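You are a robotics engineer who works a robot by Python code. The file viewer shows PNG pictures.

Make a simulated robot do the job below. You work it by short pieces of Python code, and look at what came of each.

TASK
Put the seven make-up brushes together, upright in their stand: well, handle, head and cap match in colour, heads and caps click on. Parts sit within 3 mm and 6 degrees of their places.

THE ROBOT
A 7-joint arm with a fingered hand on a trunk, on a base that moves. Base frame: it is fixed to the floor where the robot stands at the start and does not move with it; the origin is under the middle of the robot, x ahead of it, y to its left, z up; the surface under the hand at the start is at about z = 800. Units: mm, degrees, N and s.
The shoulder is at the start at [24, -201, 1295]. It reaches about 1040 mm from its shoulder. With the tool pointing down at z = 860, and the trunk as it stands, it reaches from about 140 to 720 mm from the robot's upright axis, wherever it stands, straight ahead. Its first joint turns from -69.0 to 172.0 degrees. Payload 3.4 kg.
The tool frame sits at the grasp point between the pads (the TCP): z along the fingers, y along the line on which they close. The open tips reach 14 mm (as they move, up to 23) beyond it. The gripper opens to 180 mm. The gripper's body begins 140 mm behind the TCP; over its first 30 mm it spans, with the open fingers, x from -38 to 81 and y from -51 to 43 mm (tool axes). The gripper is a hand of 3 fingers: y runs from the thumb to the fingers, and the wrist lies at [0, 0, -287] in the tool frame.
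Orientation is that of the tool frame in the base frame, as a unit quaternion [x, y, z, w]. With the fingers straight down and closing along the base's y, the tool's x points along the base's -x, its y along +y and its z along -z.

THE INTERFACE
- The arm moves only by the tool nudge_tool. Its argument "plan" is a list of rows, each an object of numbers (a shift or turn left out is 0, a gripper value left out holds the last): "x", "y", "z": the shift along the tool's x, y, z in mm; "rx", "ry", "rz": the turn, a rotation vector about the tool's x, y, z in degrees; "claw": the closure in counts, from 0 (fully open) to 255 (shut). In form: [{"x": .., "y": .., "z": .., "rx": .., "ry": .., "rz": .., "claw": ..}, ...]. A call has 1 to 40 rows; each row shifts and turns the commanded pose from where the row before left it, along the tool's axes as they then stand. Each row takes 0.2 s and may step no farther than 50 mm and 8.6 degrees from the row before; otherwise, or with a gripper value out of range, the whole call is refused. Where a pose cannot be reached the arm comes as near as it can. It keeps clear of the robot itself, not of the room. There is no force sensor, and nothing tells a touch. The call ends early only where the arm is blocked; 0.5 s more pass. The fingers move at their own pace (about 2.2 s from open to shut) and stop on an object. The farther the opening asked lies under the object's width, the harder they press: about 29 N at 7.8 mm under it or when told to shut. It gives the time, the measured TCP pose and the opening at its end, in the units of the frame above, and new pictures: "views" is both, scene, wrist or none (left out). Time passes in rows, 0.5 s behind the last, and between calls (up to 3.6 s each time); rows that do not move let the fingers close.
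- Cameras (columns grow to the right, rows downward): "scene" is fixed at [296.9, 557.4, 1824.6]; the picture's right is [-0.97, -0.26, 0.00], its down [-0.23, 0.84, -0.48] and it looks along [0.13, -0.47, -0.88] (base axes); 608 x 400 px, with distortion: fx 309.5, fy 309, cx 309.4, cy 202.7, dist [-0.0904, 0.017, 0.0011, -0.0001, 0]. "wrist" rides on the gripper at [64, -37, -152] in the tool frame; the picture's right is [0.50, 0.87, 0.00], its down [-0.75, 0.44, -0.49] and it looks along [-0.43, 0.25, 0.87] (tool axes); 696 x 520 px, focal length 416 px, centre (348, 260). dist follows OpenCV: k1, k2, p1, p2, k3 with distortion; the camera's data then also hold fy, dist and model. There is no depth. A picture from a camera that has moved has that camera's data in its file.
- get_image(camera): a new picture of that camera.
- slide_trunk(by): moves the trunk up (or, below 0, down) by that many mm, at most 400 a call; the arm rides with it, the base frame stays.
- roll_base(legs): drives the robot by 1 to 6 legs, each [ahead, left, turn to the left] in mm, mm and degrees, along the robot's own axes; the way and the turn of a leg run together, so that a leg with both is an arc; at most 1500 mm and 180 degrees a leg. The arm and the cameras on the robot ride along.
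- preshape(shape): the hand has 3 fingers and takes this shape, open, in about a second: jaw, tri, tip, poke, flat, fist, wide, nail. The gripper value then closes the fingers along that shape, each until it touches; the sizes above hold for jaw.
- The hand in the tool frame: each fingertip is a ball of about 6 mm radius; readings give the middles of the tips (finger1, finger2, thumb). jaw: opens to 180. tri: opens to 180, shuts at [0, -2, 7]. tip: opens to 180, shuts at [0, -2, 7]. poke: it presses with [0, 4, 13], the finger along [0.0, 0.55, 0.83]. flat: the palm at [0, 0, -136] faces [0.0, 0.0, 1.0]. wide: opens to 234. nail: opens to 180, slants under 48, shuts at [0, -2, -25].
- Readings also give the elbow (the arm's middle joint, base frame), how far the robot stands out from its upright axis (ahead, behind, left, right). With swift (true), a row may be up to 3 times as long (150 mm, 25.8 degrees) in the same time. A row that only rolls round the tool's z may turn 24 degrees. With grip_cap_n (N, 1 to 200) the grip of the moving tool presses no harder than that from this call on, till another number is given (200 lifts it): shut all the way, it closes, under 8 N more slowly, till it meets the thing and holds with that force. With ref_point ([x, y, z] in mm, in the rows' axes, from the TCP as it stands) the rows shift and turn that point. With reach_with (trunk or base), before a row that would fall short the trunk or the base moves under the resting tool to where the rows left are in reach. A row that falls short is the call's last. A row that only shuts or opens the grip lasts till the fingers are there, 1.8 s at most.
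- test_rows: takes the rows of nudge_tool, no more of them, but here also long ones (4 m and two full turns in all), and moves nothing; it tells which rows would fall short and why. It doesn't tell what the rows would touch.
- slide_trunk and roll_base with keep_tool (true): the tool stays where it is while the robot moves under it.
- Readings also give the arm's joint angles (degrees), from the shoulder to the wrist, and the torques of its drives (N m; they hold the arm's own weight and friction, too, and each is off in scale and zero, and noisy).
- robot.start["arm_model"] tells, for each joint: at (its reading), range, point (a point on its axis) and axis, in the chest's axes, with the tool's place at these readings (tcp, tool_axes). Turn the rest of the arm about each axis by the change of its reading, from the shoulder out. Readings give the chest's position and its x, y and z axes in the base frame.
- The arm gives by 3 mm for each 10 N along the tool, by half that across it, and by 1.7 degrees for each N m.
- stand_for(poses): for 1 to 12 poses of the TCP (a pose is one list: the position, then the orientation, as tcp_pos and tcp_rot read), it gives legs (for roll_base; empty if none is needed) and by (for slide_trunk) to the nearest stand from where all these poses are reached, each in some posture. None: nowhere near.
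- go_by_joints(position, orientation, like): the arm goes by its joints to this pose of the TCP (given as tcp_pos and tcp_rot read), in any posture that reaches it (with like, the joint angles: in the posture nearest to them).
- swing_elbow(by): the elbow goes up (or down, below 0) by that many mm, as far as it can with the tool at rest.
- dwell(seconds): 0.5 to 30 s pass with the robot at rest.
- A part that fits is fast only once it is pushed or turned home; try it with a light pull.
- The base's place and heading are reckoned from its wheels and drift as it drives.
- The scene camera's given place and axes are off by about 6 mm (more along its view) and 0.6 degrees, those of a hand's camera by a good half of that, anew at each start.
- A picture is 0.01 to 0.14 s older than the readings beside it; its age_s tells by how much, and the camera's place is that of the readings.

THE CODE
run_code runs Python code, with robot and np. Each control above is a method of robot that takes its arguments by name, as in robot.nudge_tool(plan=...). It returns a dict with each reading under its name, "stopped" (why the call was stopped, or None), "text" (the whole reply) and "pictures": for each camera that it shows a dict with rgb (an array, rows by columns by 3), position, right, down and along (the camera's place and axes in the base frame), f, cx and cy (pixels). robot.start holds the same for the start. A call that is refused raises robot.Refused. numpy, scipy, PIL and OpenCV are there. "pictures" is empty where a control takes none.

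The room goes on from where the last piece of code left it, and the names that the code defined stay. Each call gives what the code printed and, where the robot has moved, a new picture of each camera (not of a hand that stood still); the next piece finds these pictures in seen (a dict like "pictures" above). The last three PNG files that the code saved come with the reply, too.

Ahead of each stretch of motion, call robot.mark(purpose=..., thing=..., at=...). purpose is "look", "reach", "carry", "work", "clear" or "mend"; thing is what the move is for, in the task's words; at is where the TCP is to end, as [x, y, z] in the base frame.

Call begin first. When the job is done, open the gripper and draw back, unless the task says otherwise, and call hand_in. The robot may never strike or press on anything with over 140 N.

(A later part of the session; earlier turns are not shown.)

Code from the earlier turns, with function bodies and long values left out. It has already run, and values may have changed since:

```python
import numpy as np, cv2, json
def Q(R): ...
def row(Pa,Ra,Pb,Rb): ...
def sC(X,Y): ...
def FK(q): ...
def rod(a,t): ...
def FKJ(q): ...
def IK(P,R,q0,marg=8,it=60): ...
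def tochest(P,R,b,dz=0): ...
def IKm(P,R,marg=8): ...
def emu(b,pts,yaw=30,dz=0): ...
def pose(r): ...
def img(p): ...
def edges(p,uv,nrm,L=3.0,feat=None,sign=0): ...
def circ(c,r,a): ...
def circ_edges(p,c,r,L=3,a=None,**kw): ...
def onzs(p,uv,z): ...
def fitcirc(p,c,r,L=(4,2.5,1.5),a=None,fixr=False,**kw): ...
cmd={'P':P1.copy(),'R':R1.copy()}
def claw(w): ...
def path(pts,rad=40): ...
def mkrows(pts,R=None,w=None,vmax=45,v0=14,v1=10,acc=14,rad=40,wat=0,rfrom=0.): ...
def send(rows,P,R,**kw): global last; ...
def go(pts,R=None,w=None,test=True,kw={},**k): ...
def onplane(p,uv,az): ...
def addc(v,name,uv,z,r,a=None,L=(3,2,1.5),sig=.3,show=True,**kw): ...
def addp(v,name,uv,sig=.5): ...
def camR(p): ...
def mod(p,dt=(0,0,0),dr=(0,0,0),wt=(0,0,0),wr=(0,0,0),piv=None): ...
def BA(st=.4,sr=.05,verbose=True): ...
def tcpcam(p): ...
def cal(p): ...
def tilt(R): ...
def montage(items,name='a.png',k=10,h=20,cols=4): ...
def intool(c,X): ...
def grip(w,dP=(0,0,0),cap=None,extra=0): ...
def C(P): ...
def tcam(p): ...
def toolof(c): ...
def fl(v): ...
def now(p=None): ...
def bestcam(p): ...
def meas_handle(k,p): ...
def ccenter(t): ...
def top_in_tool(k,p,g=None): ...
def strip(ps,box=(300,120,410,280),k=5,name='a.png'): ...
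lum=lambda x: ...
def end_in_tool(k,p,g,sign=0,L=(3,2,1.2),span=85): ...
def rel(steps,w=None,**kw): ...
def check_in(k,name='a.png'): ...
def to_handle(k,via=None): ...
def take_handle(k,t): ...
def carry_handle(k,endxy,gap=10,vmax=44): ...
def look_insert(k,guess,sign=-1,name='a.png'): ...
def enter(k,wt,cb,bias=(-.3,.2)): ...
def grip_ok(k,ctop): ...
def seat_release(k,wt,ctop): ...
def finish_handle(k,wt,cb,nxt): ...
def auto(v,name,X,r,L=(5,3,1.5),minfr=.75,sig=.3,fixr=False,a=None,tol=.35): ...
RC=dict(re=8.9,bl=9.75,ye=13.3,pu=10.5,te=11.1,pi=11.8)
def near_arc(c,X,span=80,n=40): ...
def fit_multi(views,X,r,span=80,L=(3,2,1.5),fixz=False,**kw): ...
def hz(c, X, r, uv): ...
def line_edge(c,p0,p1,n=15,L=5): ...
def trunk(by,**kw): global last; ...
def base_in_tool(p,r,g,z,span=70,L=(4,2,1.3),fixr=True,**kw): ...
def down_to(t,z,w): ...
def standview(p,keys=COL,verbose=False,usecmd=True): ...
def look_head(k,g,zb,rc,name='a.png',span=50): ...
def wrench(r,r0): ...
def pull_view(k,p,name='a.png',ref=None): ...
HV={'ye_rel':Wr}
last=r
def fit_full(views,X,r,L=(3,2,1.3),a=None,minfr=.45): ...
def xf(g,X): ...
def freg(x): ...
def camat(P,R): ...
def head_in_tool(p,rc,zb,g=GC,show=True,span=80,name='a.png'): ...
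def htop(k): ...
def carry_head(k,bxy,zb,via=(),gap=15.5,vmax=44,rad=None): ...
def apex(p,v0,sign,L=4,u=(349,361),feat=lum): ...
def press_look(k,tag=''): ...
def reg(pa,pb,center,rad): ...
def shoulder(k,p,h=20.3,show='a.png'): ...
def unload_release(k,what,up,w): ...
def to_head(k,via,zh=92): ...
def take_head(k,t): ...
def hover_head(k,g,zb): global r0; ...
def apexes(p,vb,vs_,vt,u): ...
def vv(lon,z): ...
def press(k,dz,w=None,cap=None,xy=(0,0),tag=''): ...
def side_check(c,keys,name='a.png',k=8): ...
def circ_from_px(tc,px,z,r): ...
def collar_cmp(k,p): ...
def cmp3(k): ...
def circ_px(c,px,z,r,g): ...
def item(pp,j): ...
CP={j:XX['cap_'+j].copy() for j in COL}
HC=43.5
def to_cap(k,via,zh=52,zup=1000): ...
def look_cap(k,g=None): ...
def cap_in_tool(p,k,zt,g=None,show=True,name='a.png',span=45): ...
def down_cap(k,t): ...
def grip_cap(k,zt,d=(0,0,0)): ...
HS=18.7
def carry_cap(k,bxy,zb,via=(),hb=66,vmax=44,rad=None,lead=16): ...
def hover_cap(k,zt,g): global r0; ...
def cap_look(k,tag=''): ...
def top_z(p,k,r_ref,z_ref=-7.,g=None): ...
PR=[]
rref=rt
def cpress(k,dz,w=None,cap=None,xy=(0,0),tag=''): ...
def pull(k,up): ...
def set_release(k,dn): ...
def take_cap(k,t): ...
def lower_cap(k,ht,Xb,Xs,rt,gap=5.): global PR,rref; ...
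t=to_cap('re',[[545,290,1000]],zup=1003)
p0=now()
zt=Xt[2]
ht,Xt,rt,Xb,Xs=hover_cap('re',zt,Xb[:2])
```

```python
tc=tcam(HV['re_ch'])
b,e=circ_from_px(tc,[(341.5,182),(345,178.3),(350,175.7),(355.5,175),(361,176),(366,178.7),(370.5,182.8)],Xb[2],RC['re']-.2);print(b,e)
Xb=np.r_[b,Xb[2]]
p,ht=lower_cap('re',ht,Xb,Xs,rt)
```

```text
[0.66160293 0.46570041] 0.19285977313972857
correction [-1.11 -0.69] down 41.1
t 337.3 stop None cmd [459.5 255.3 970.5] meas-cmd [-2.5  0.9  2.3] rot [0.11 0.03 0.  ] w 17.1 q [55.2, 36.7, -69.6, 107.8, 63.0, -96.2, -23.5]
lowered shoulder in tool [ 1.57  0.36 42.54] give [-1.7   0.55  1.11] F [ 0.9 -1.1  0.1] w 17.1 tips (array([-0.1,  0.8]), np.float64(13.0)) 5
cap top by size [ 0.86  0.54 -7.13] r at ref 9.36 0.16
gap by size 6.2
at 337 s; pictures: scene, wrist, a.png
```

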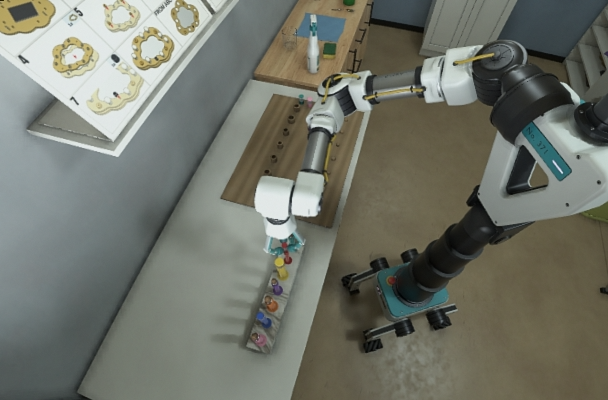

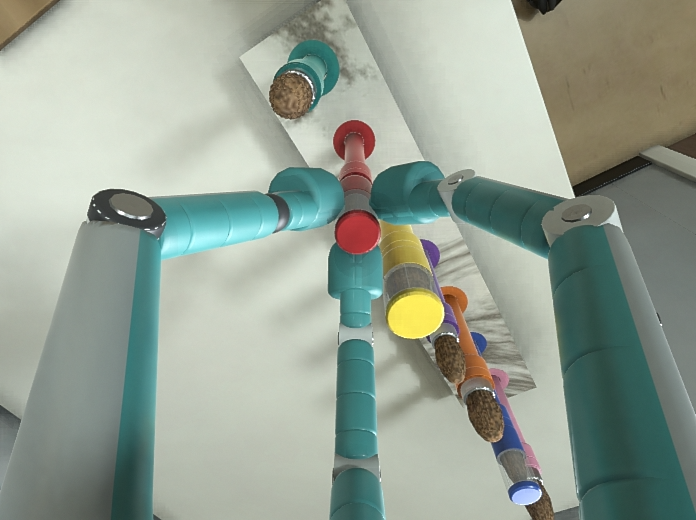

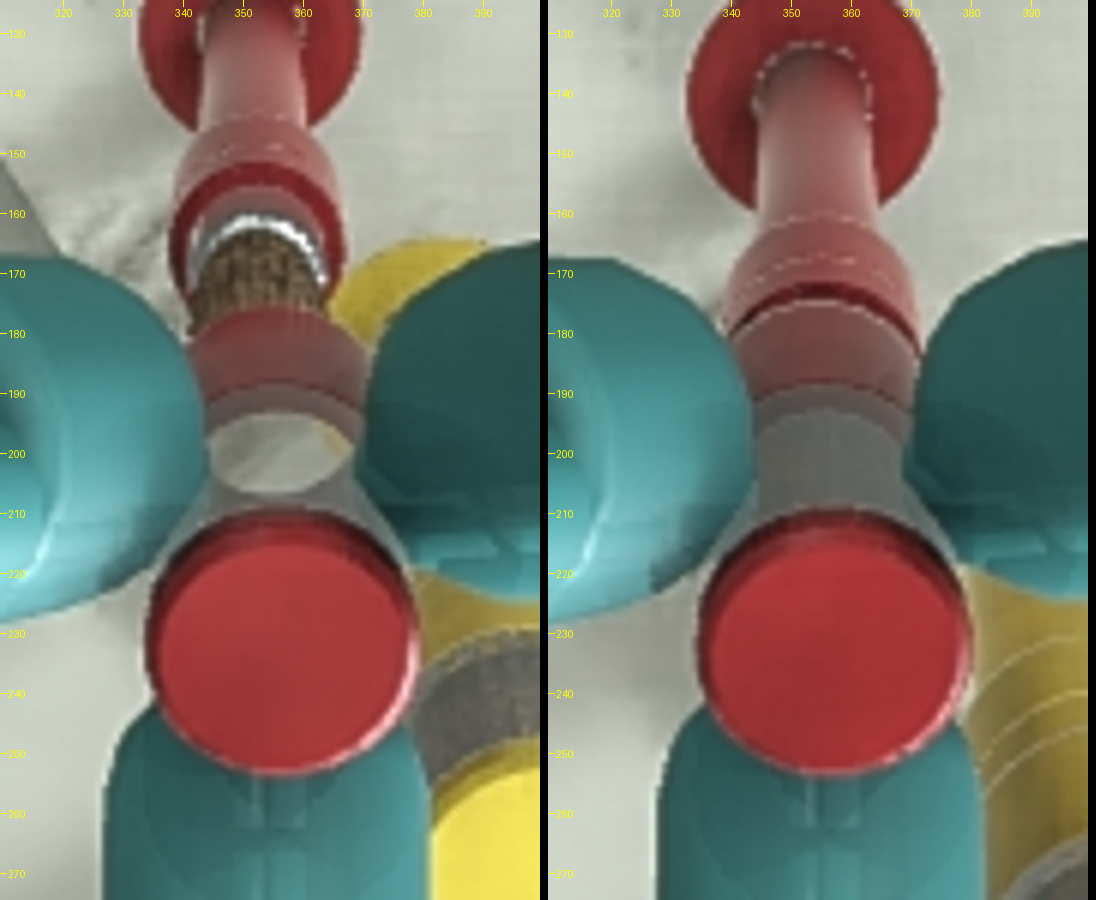

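```python
p,ht=cpress('re',17,w=5.5,cap=22,xy=(1.8,-1.0),tag='press')
```

```text
t 339.5 stop None cmd [458.4 253.6 953.5] meas-cmd [-1.8  3.6 11.2] rot [ 0.67 -0.3   0.11] w 16.2 q [54.4, 36.7, -69.9, 107.3, 62.0, -95.0, -24.0]
press shoulder in tool [ 1.62 -0.31 34.2 ] give [-1.21  2.5   9.78] F [ 1.   0.7 14.5] w 16.2 tips (array([-1.6,  1.3]), np.float64(11.1)) 5
cap top by size [-0.47  1.28 -8.6 ] r at ref 9.45 0.15
gap by size -0.7
at 339 s; pictures: scene, wrist, a.png
```

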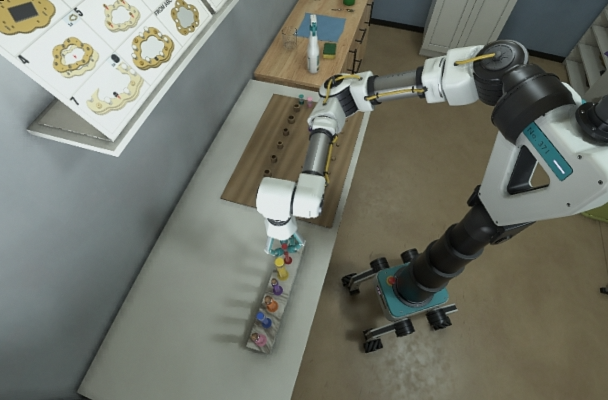

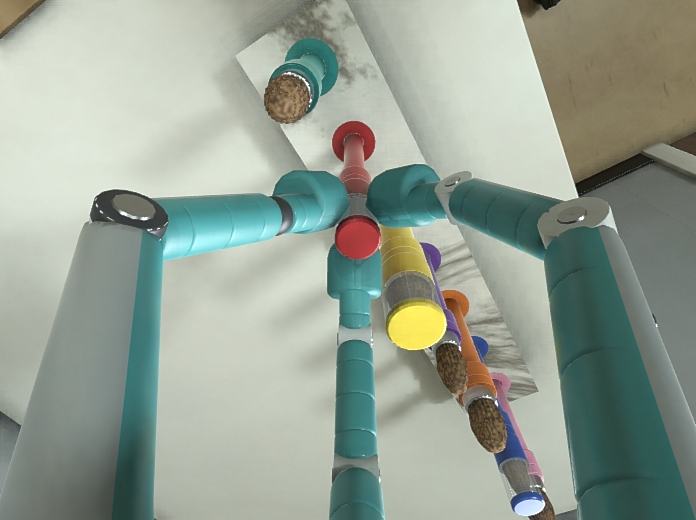

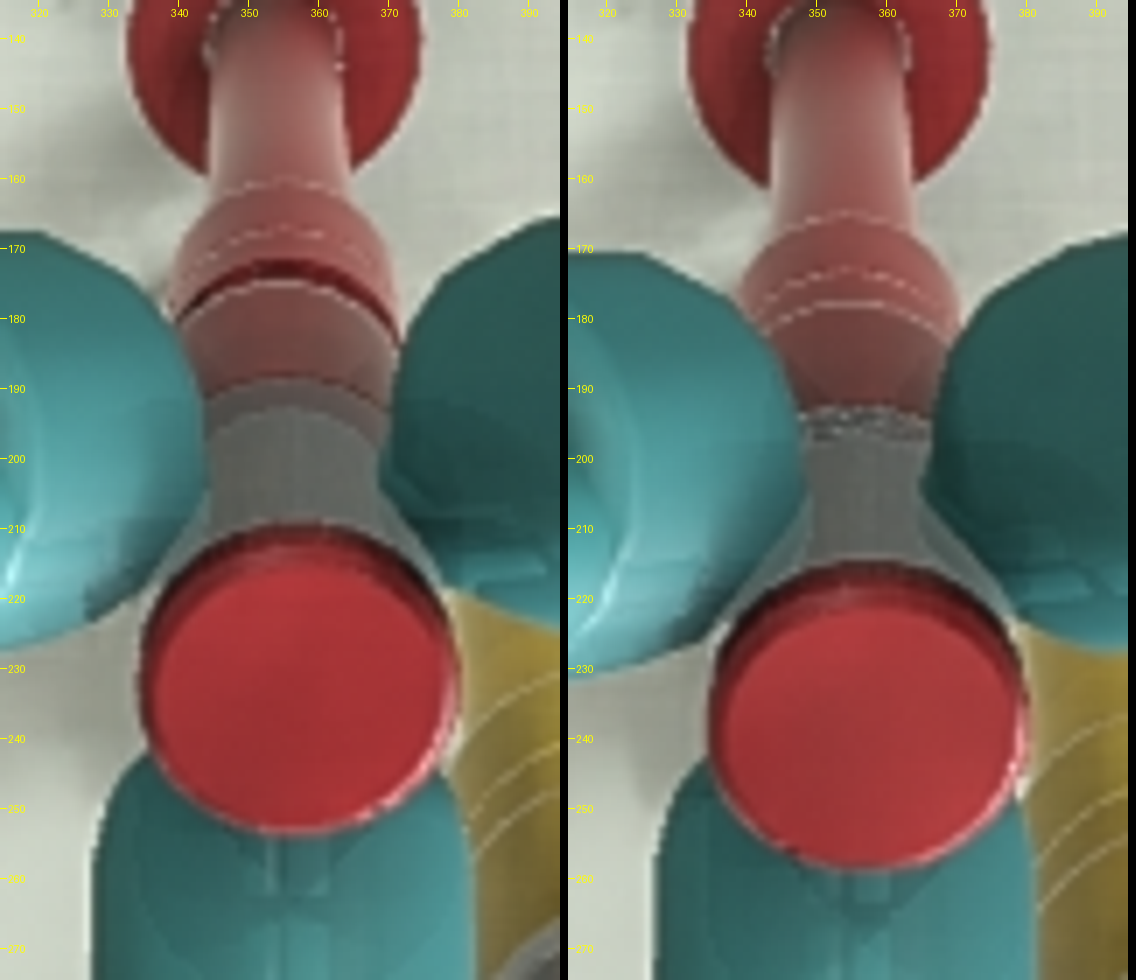

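```python
def pull(k,up,xy=(0,0)):
    n=4;rows=[{'z':-up/n,'x':xy[0]/n,'y':xy[1]/n}]*n
    r=send(rows,cmd['P']+cmd['R']@np.r_[xy,-up],cmd['R'])
    p,ht=cap_look(k,'pull');Xt=top_z(p,k,rref);print('cap is up by',round(ht[2]-HS-Xt[2]-HC,1));strip(PR[-3:],(315,135,395,275),7);return p,ht
p,ht=pull('re',14,(-1,.7))
```

```text
t 340.7 stop None cmd [459.  254.7 967.5] meas-cmd [-1.9  1.4  1.8] rot [ 0.33  0.08 -0.11] w 16.1 q [54.8, 36.7, -69.6, 107.8, 62.7, -96.0, -23.6]
pull shoulder in tool [ 1.    0.64 39.29] give [-1.49  0.67  0.85] F [ 1.7  0.3 -2.9] w 16.1 tips (array([-1.2,  1.6]), np.float64(11.2)) 5
cap top by size [-0.29  1.35 -7.05] r at ref 9.35 0.18
cap is up by 2.8
at 341 s; pictures: scene, wrist, a.png
```

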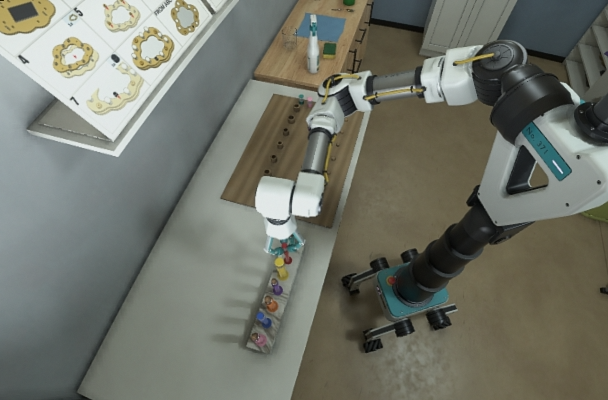

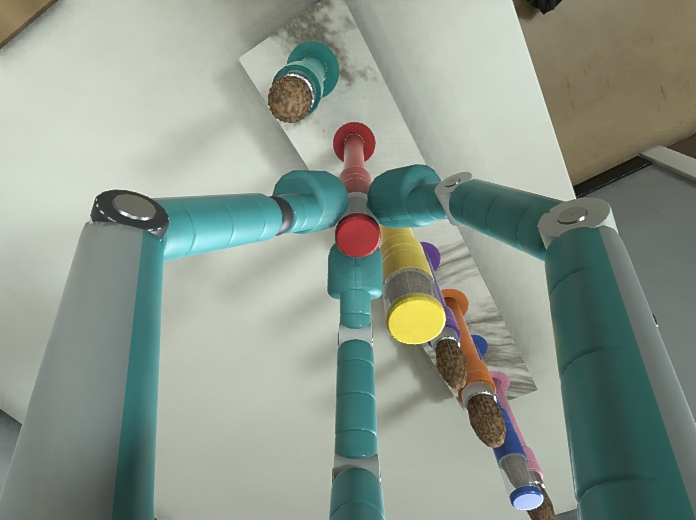

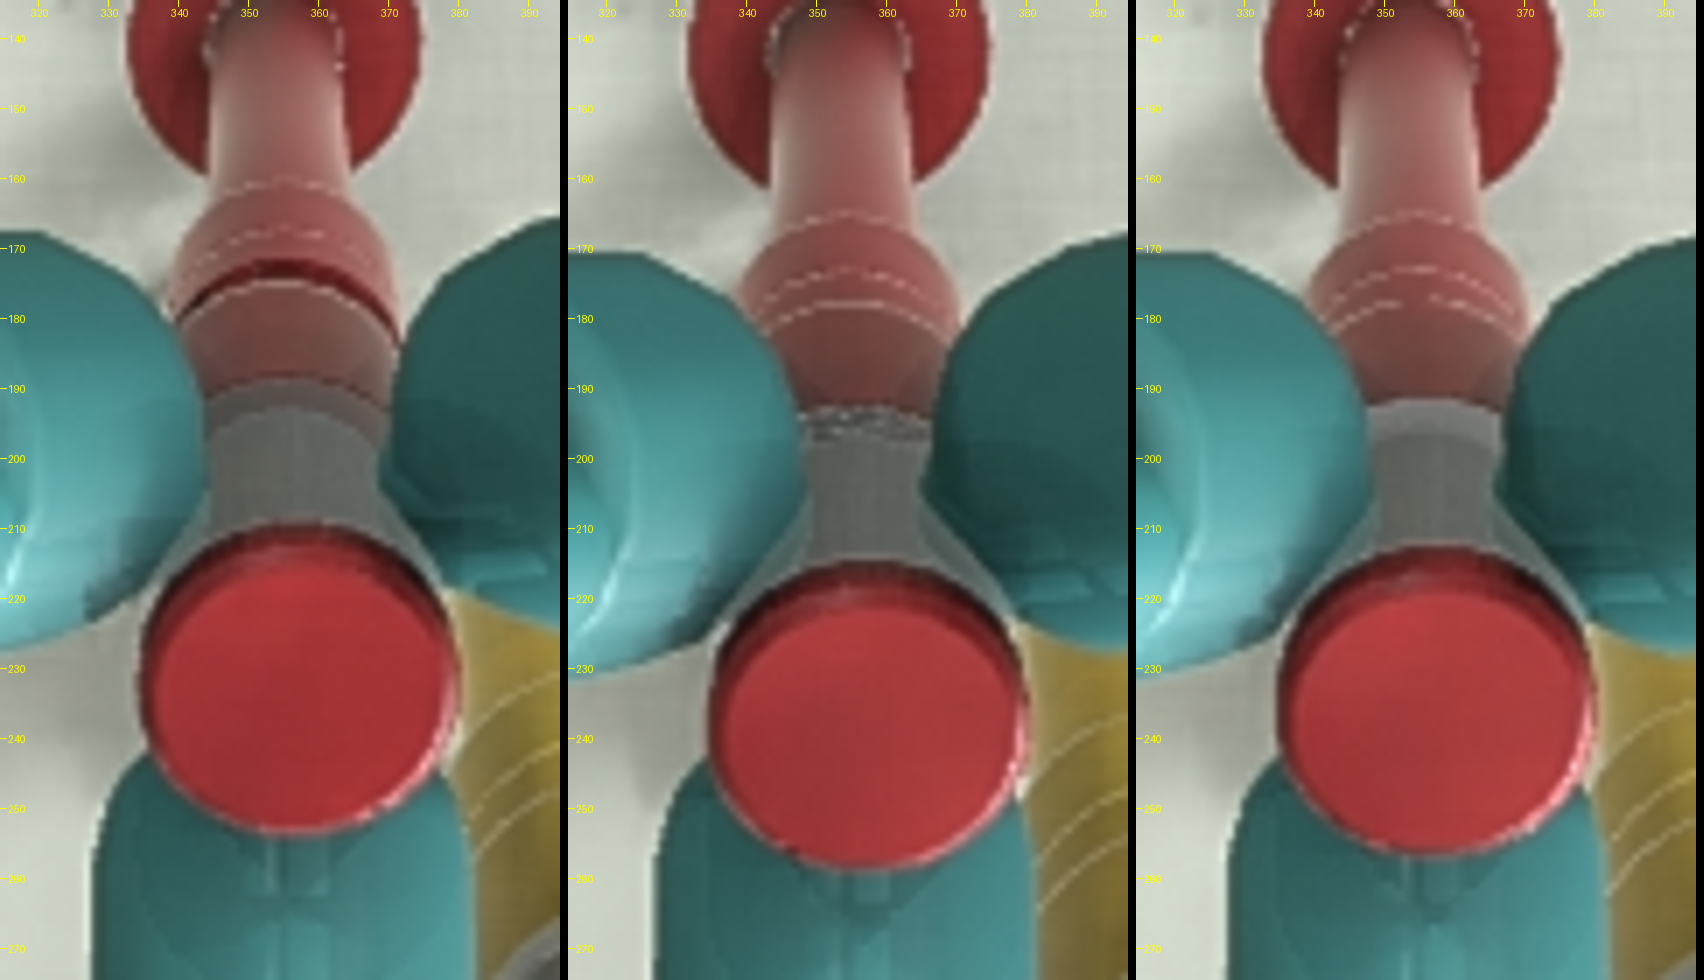

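```python
p=set_release('re',5)
```

```text
t 342.7 stop None cmd [459.  254.7 962.5] meas-cmd [-2.8  1.6  1.4] rot [ 0.22  0.06 -0.11] w 30.0 q [54.5, 36.7, -69.8, 107.5, 62.3, -95.6, -23.7]
released shoulder in tool [ 0.51  0.55 34.7 ] give [-1.99  0.58  1.27] F [ 1.8  0.2 -1.7] w 30.0 tips (array([ 0.4, -0.4]), np.float64(21.0)) 5
cap top by size [-0.36  1.1  -7.03] r at ref 9.35 0.27
cap top above its place by size -1.8 xy off [-0.9  0.5]
at 343 s; pictures: scene, wrist, a.png
```

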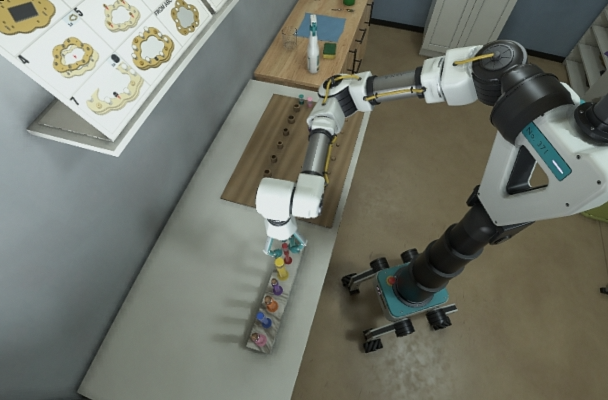

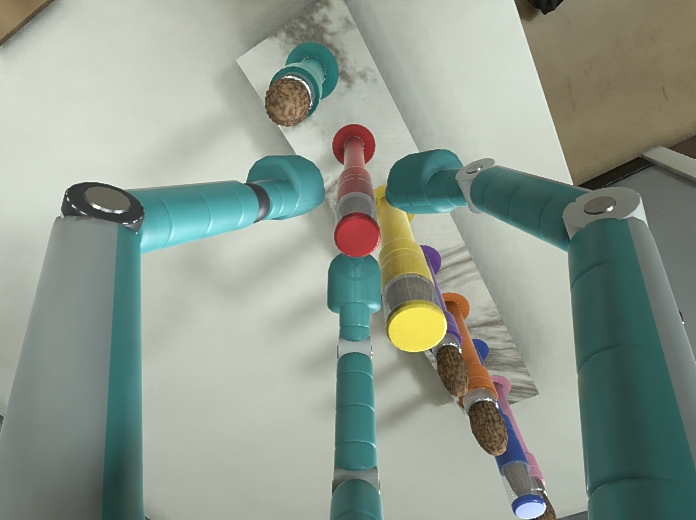

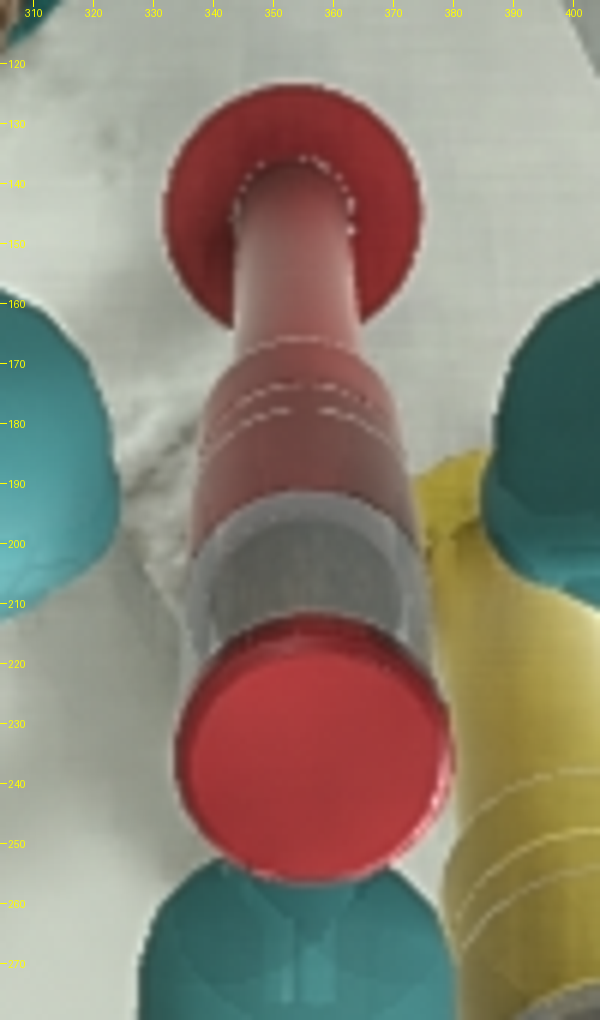

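```python
k='pu';t=to_cap('pu',[[490,110,1000]],zup=1003)
```

```text
t 347.0 stop None cmd [ 537.7 -341.3  902.7] meas-cmd [-2.6  2.3  1.6] rot [ 0.22  0.06 -0.11] w 38.9 q [29.0, 95.3, -69.4, 96.0, 90.6, -49.3, -86.5]
pu top [ 538.4 -340.3  852.1] r 10.36 0.11 base [ 538.5 -340.3  808.6] 10.39 0.07 model 10.5 in tool [-1.26 -0.46 52.53] [-1.22 -0.59 96.03]
at 347 s; pictures: scene, wrist, a.png
```

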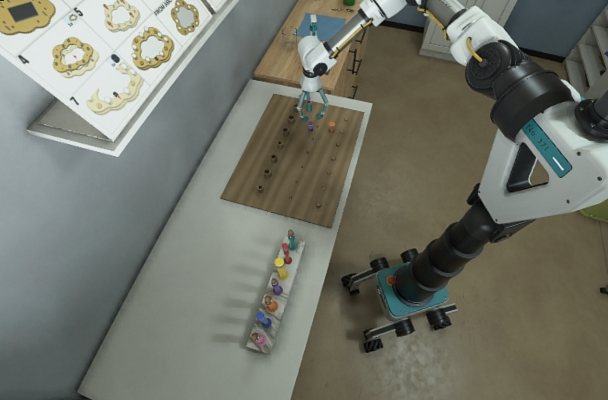

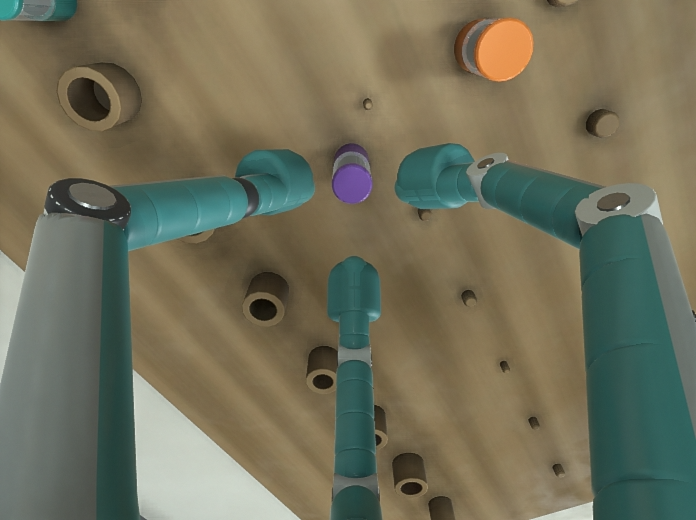

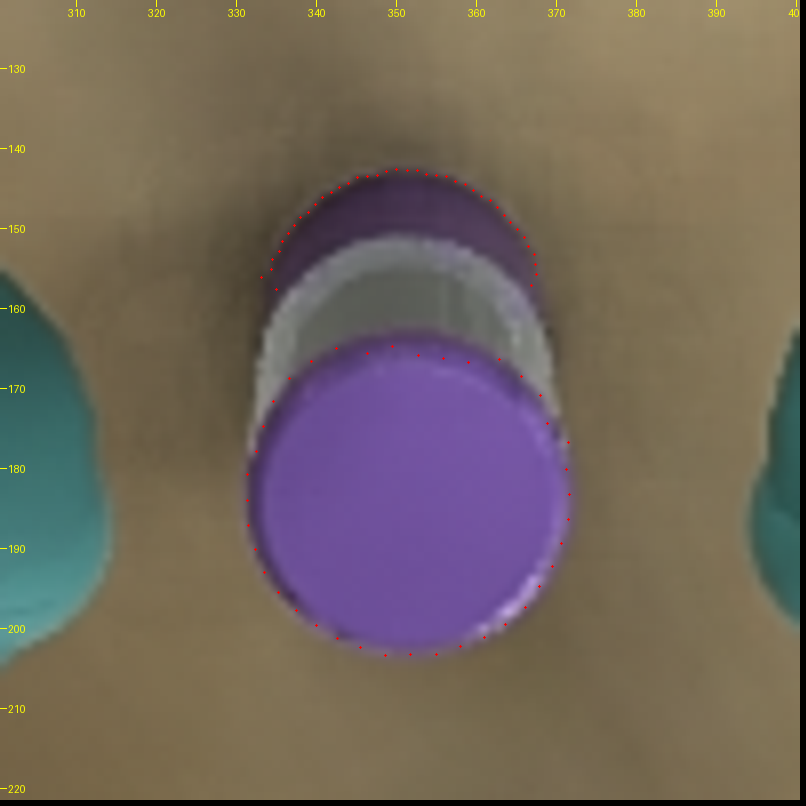

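```python
c=bestcam(HV['pu_chov']);X,r_,q,E=fit_multi([c],CP['or'],RC['or'],fixz=True,span=180,L=(6,3,1.5));print('orange',X,r_,q)
if abs(r_-RC['or'])<.8:CP['or']=X
GC=np.array([.6,-.5])
Xt,rt,Xb=take_cap('pu',t)
```

```text
orange [ 449.37391825 -357.36636947  852.1       ] 11.847305503060758 0.0900914869866023
t 348.6 stop None cmd [ 539.3 -340.3  843.2] meas-cmd [-2.7  2.1  2. ] rot [ 0.22  0.06 -0.11] w 33.3 q [26.5, 88.7, -71.0, 89.6, 88.4, -45.4, -86.7]
z by camera -7.1 by reading -7.7
cap top [ 0.87 -1.49 -7.21] r 10.68 0.19 base [ 0.62 -1.49 36.29] 0.07
offset [ 0.14 -0.99  0.  ]
t 350.0 stop None cmd [ 539.6 -341.3  843.2] meas-cmd [-0.7  1.6  1.4] rot [ 0.22  0.06 -0.11] w 19.3 q [26.5, 88.7, -71.0, 89.4, 88.5, -45.4, -86.9]
tips [[12.2, 6.8, 6.6], [-13.0, 7.0, 7.0], [-0.4, -15.2, 6.5]]
(array([-0.5, -0.6]), np.float64(14.6))
cap top [ 0.82 -0.58 -7.21] r 10.7 0.19 base [ 0.61 -1.24 36.29] 0.04
at 350 s; pictures: scene, wrist, a.png
```

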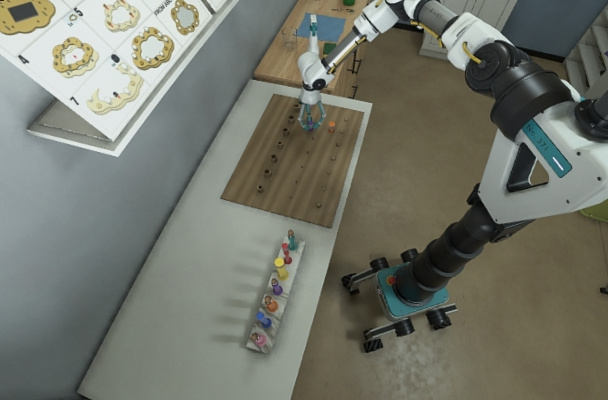

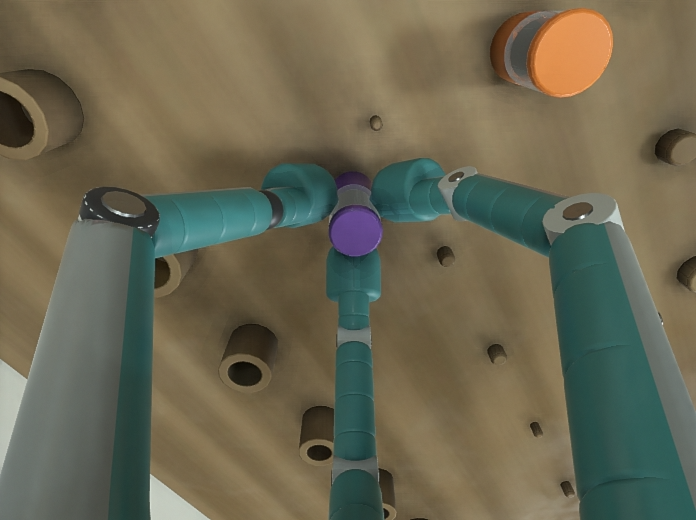

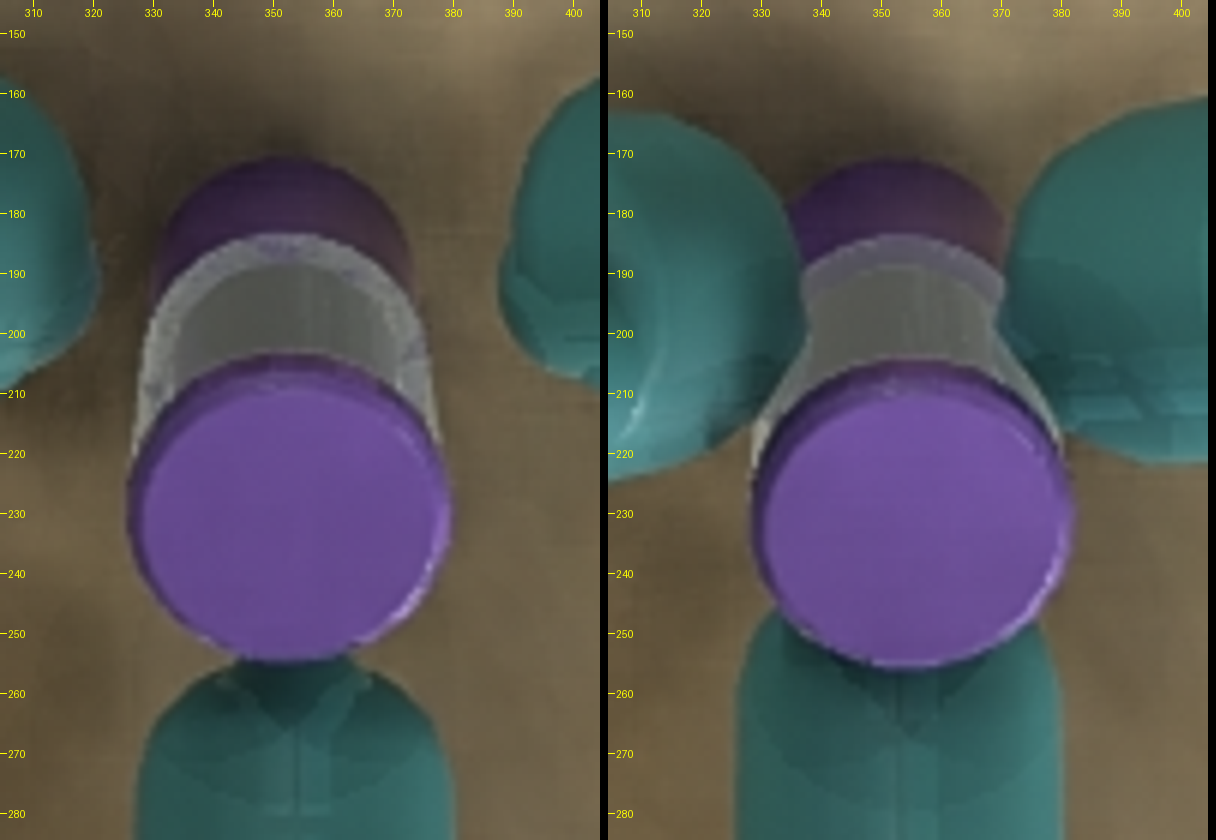

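```python
p0=now();zt=Xt[2]
r=carry_cap('pu',Xb[:2],zt+HC,via=[[p0[0],p0[1],895],[505,150,1030]],rad=[35,100,14],vmax=48)
ht,Xt,rt,Xb,Xs=hover_cap('pu',zt,Xb[:2])
```

```text
t 355.3 stop None cmd [ 460.   360.  1011.3] meas-cmd [-0.5  1.9  3.6] rot [ 0.22  0.06 -0.11] w 18.8 q [62.8, 22.3, -70.0, 94.2, 65.0, -99.8, -22.8]
wells ['ye', 'pu', 'bl'] tool-cmd [-0.38  0.51  2.31] handle top in tool [  1.19  -0.76 103.2 ]
cap top [ 1.01 -0.69 -7.21] r 10.72 0.17 base [ 0.76 -1.54 36.29] 0.1 shoulder [ 0.89 -0.76 84.5 ] 0.05
at 355 s; pictures: scene, wrist, a.png, b.png
```

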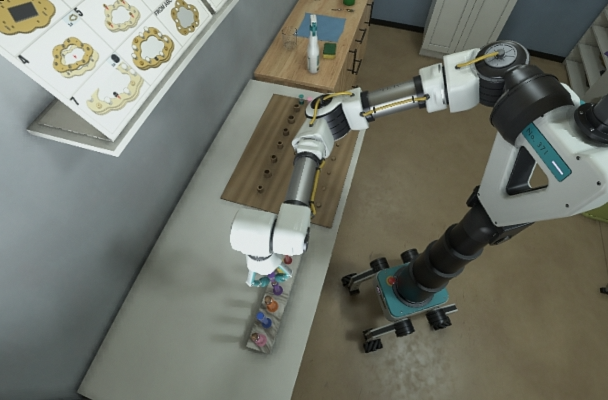

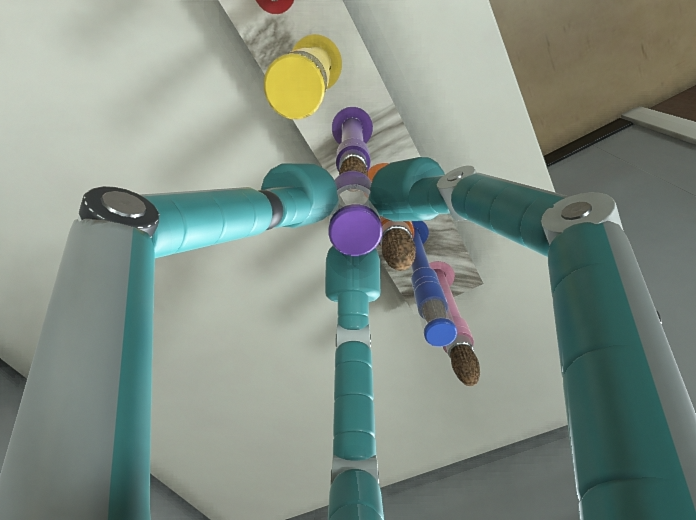

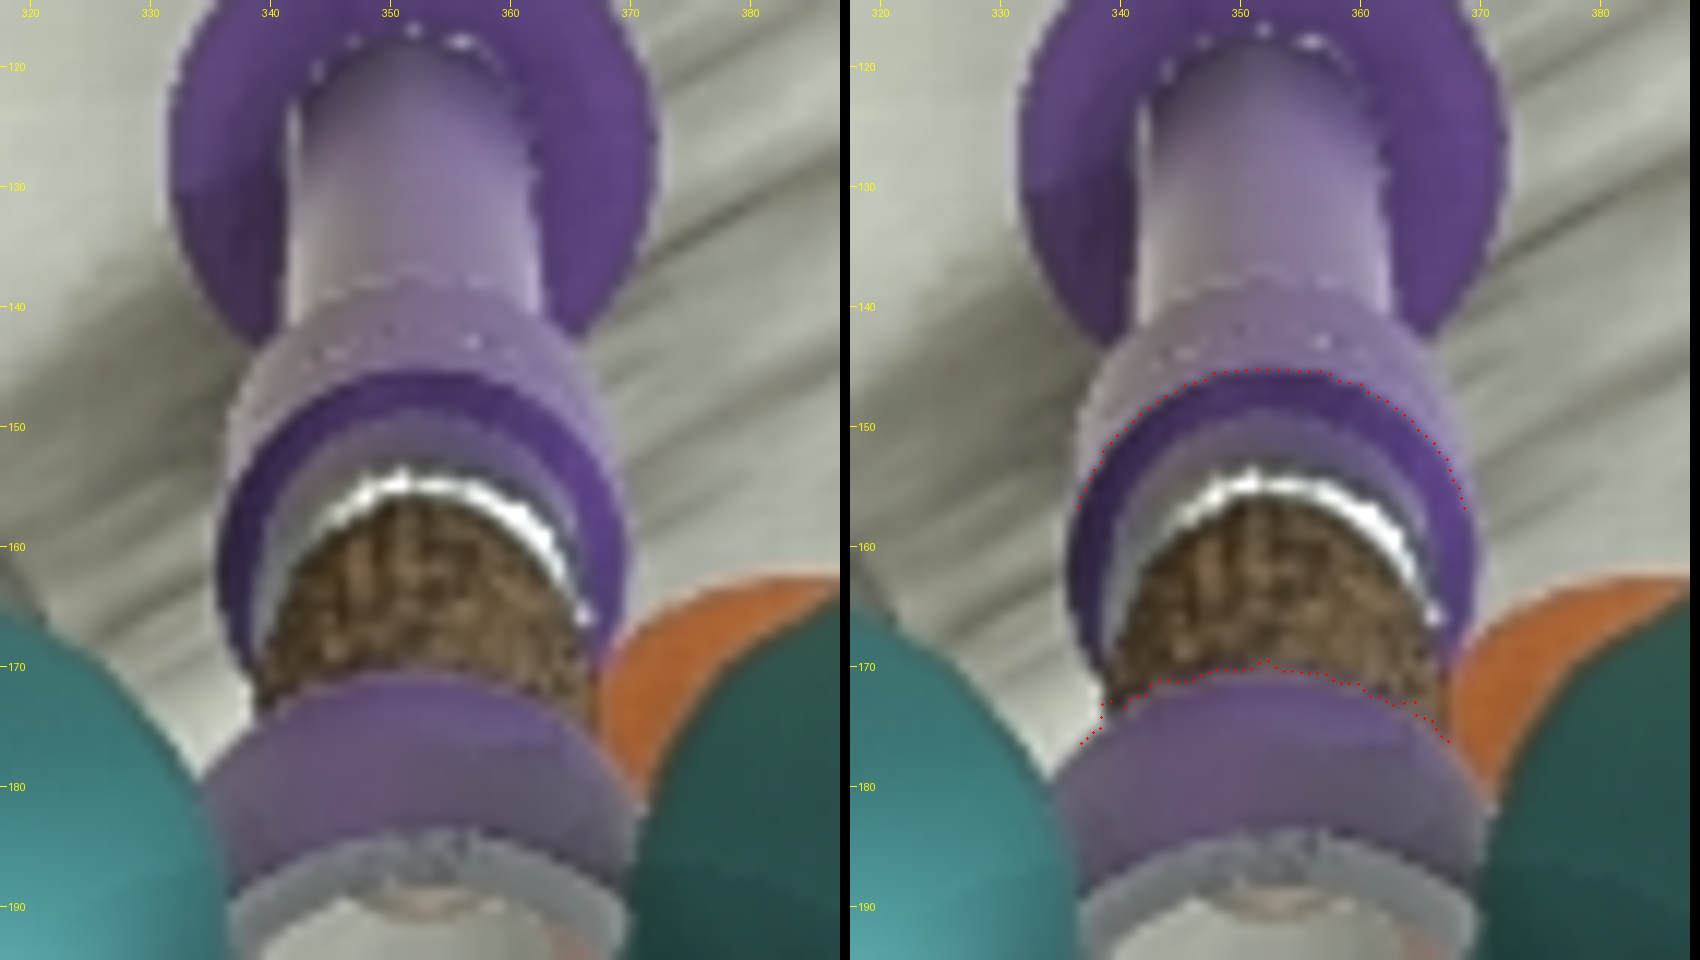

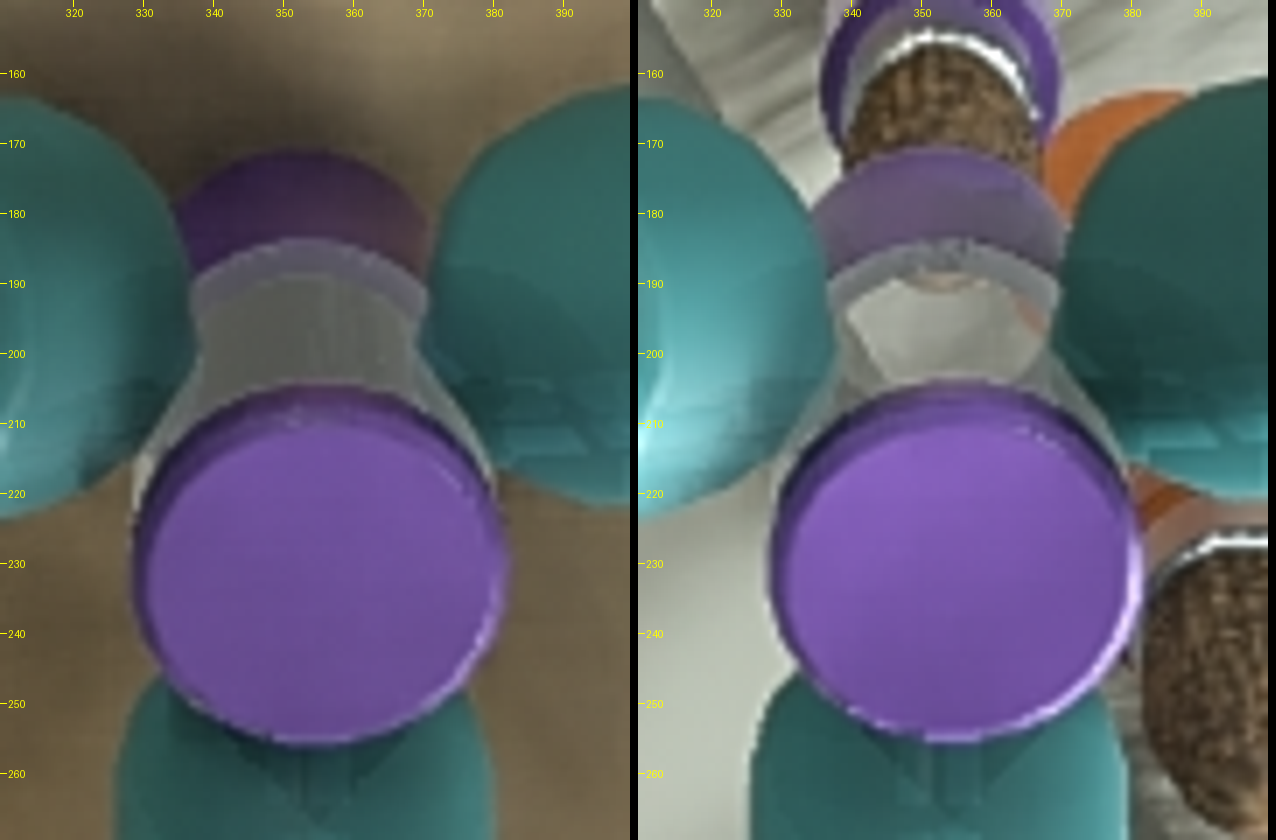

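```python
Xb=np.r_[.65,-1.25,Xb[2]]
p,ht=lower_cap('pu',ht,Xb,Xs,rt)
```

```text
correction [0.39 0.49] down 43.2
t 357.3 stop None cmd [459.4 360.2 968.1] meas-cmd [-0.4  2.3  2.1] rot [ 0.22  0.06 -0.11] w 19.0 q [60.2, 21.9, -72.8, 91.4, 62.3, -95.2, -24.1]
lowered shoulder in tool [ 0.21 -1.08 40.19] give [-0.9   0.22  1.21] F [ 0.  -1.2  1.5] w 19.0 tips (array([-0.8, -0.7]), np.float64(14.5)) 3
cap top by size [-0.88  0.31 -2.37] r at ref 10.39 0.22
gap by size -0.9
at 357 s; pictures: scene, wrist, a.png
```

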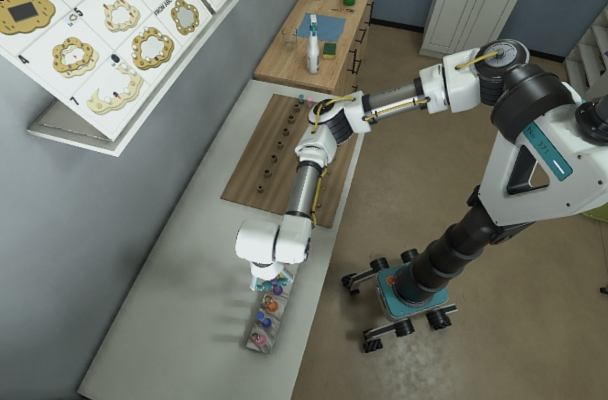

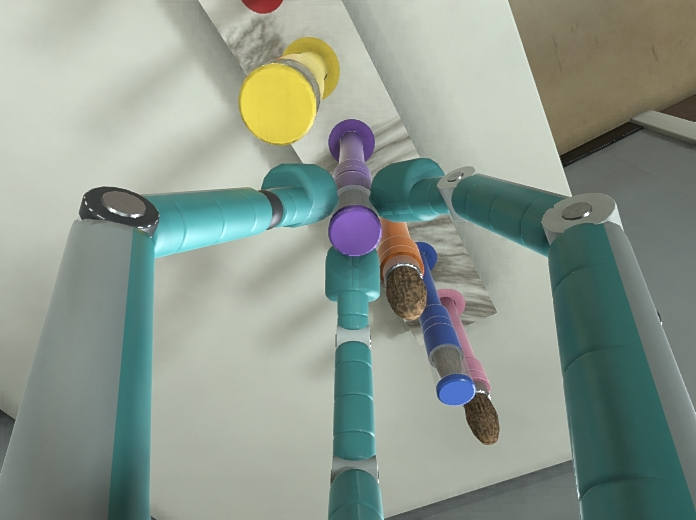

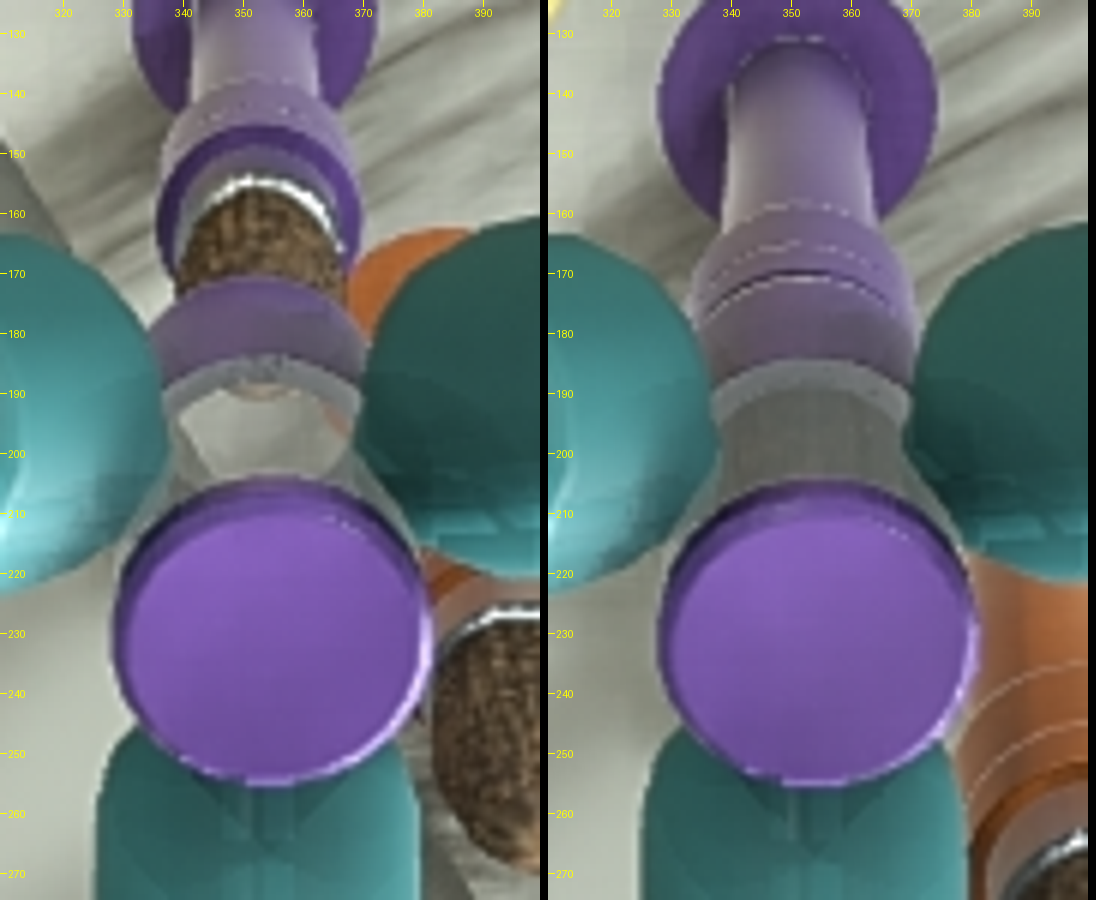

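```python
p,ht=cpress('pu',15.3,w=8,cap=22,xy=(1.0,-1.5),tag='press')
```

```text
t 359.3 stop None cmd [459.3 358.4 952.8] meas-cmd [-1.5  2.5 10.3] rot [ 0.31 -0.28 -0.11] w 19.8 q [59.6, 21.8, -73.0, 90.7, 61.5, -94.2, -24.6]
press shoulder in tool [ 1.27 -0.32 33.6 ] give [0.33 1.53 9.93] F [-0.1 -0.9 15.3] w 19.8 tips (array([ 0.8, -0.2]), np.float64(12.7)) 4
cap top by size [-0.67  1.01 -5.4 ] r at ref 10.6 0.11
gap by size -4.5
at 359 s; pictures: scene, wrist, a.png
```

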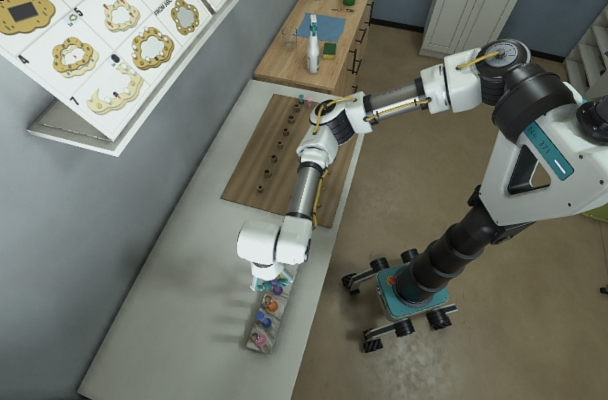

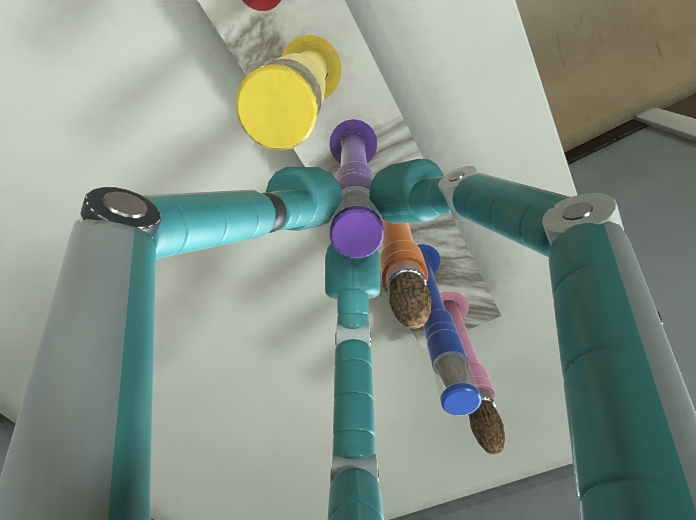

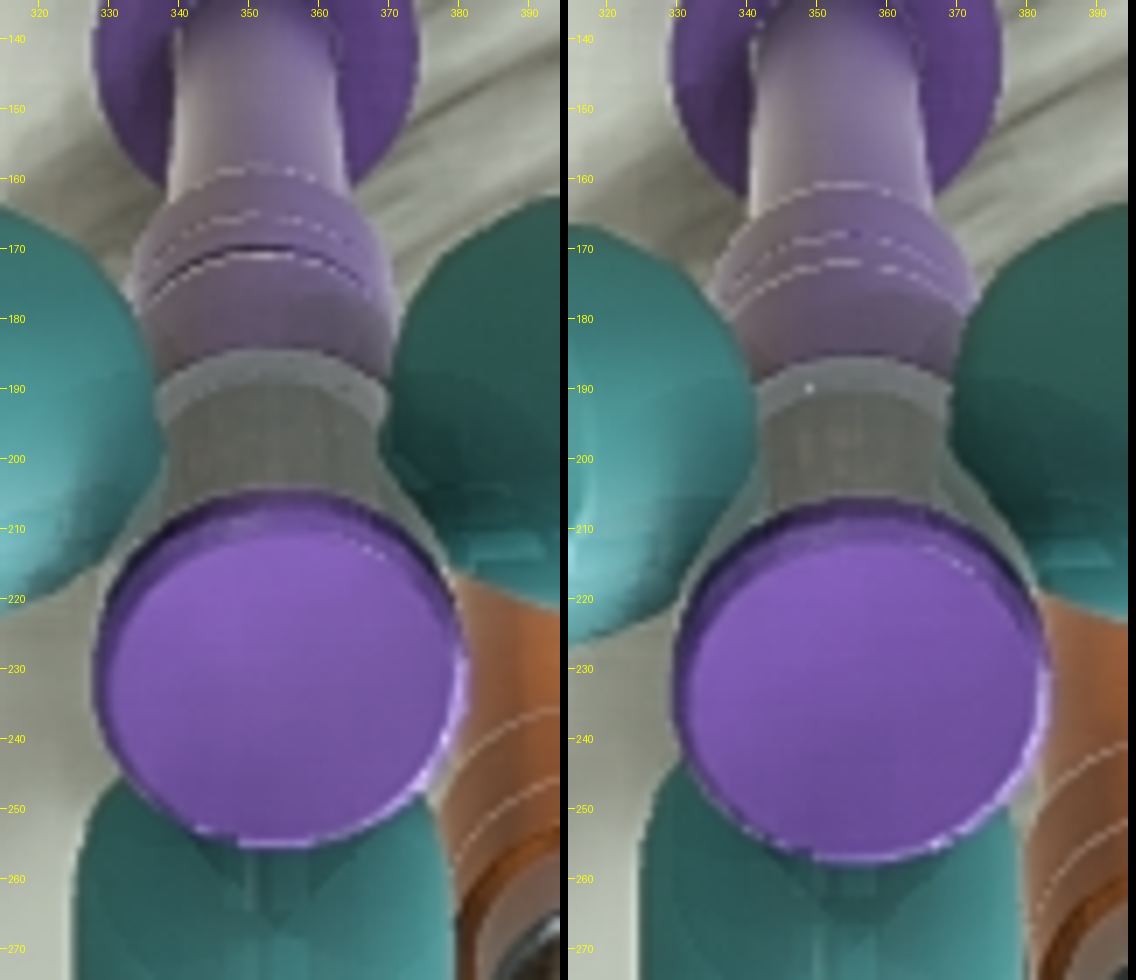

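```python
p,ht=pull('pu',14,(-.8,1.2))
```

```text
t 360.7 stop None cmd [459.4 359.9 966.8] meas-cmd [-2.5  1.1  0.9] rot [ 0.25 -0.05 -0.11] w 19.2 q [59.9, 21.9, -72.7, 91.4, 62.0, -95.1, -24.2]
pull shoulder in tool [-0.07 -0.69 38.22] give [-0.87  0.1   0.54] F [-0.  -0.9 -0.1] w 19.2 tips (array([0.2, 0.2]), np.float64(13.0)) 3
cap top by size [ 0.12  0.74 -4.17] r at ref 10.51 0.09
cap is up by -1.1
at 361 s; pictures: scene, wrist, a.png
```

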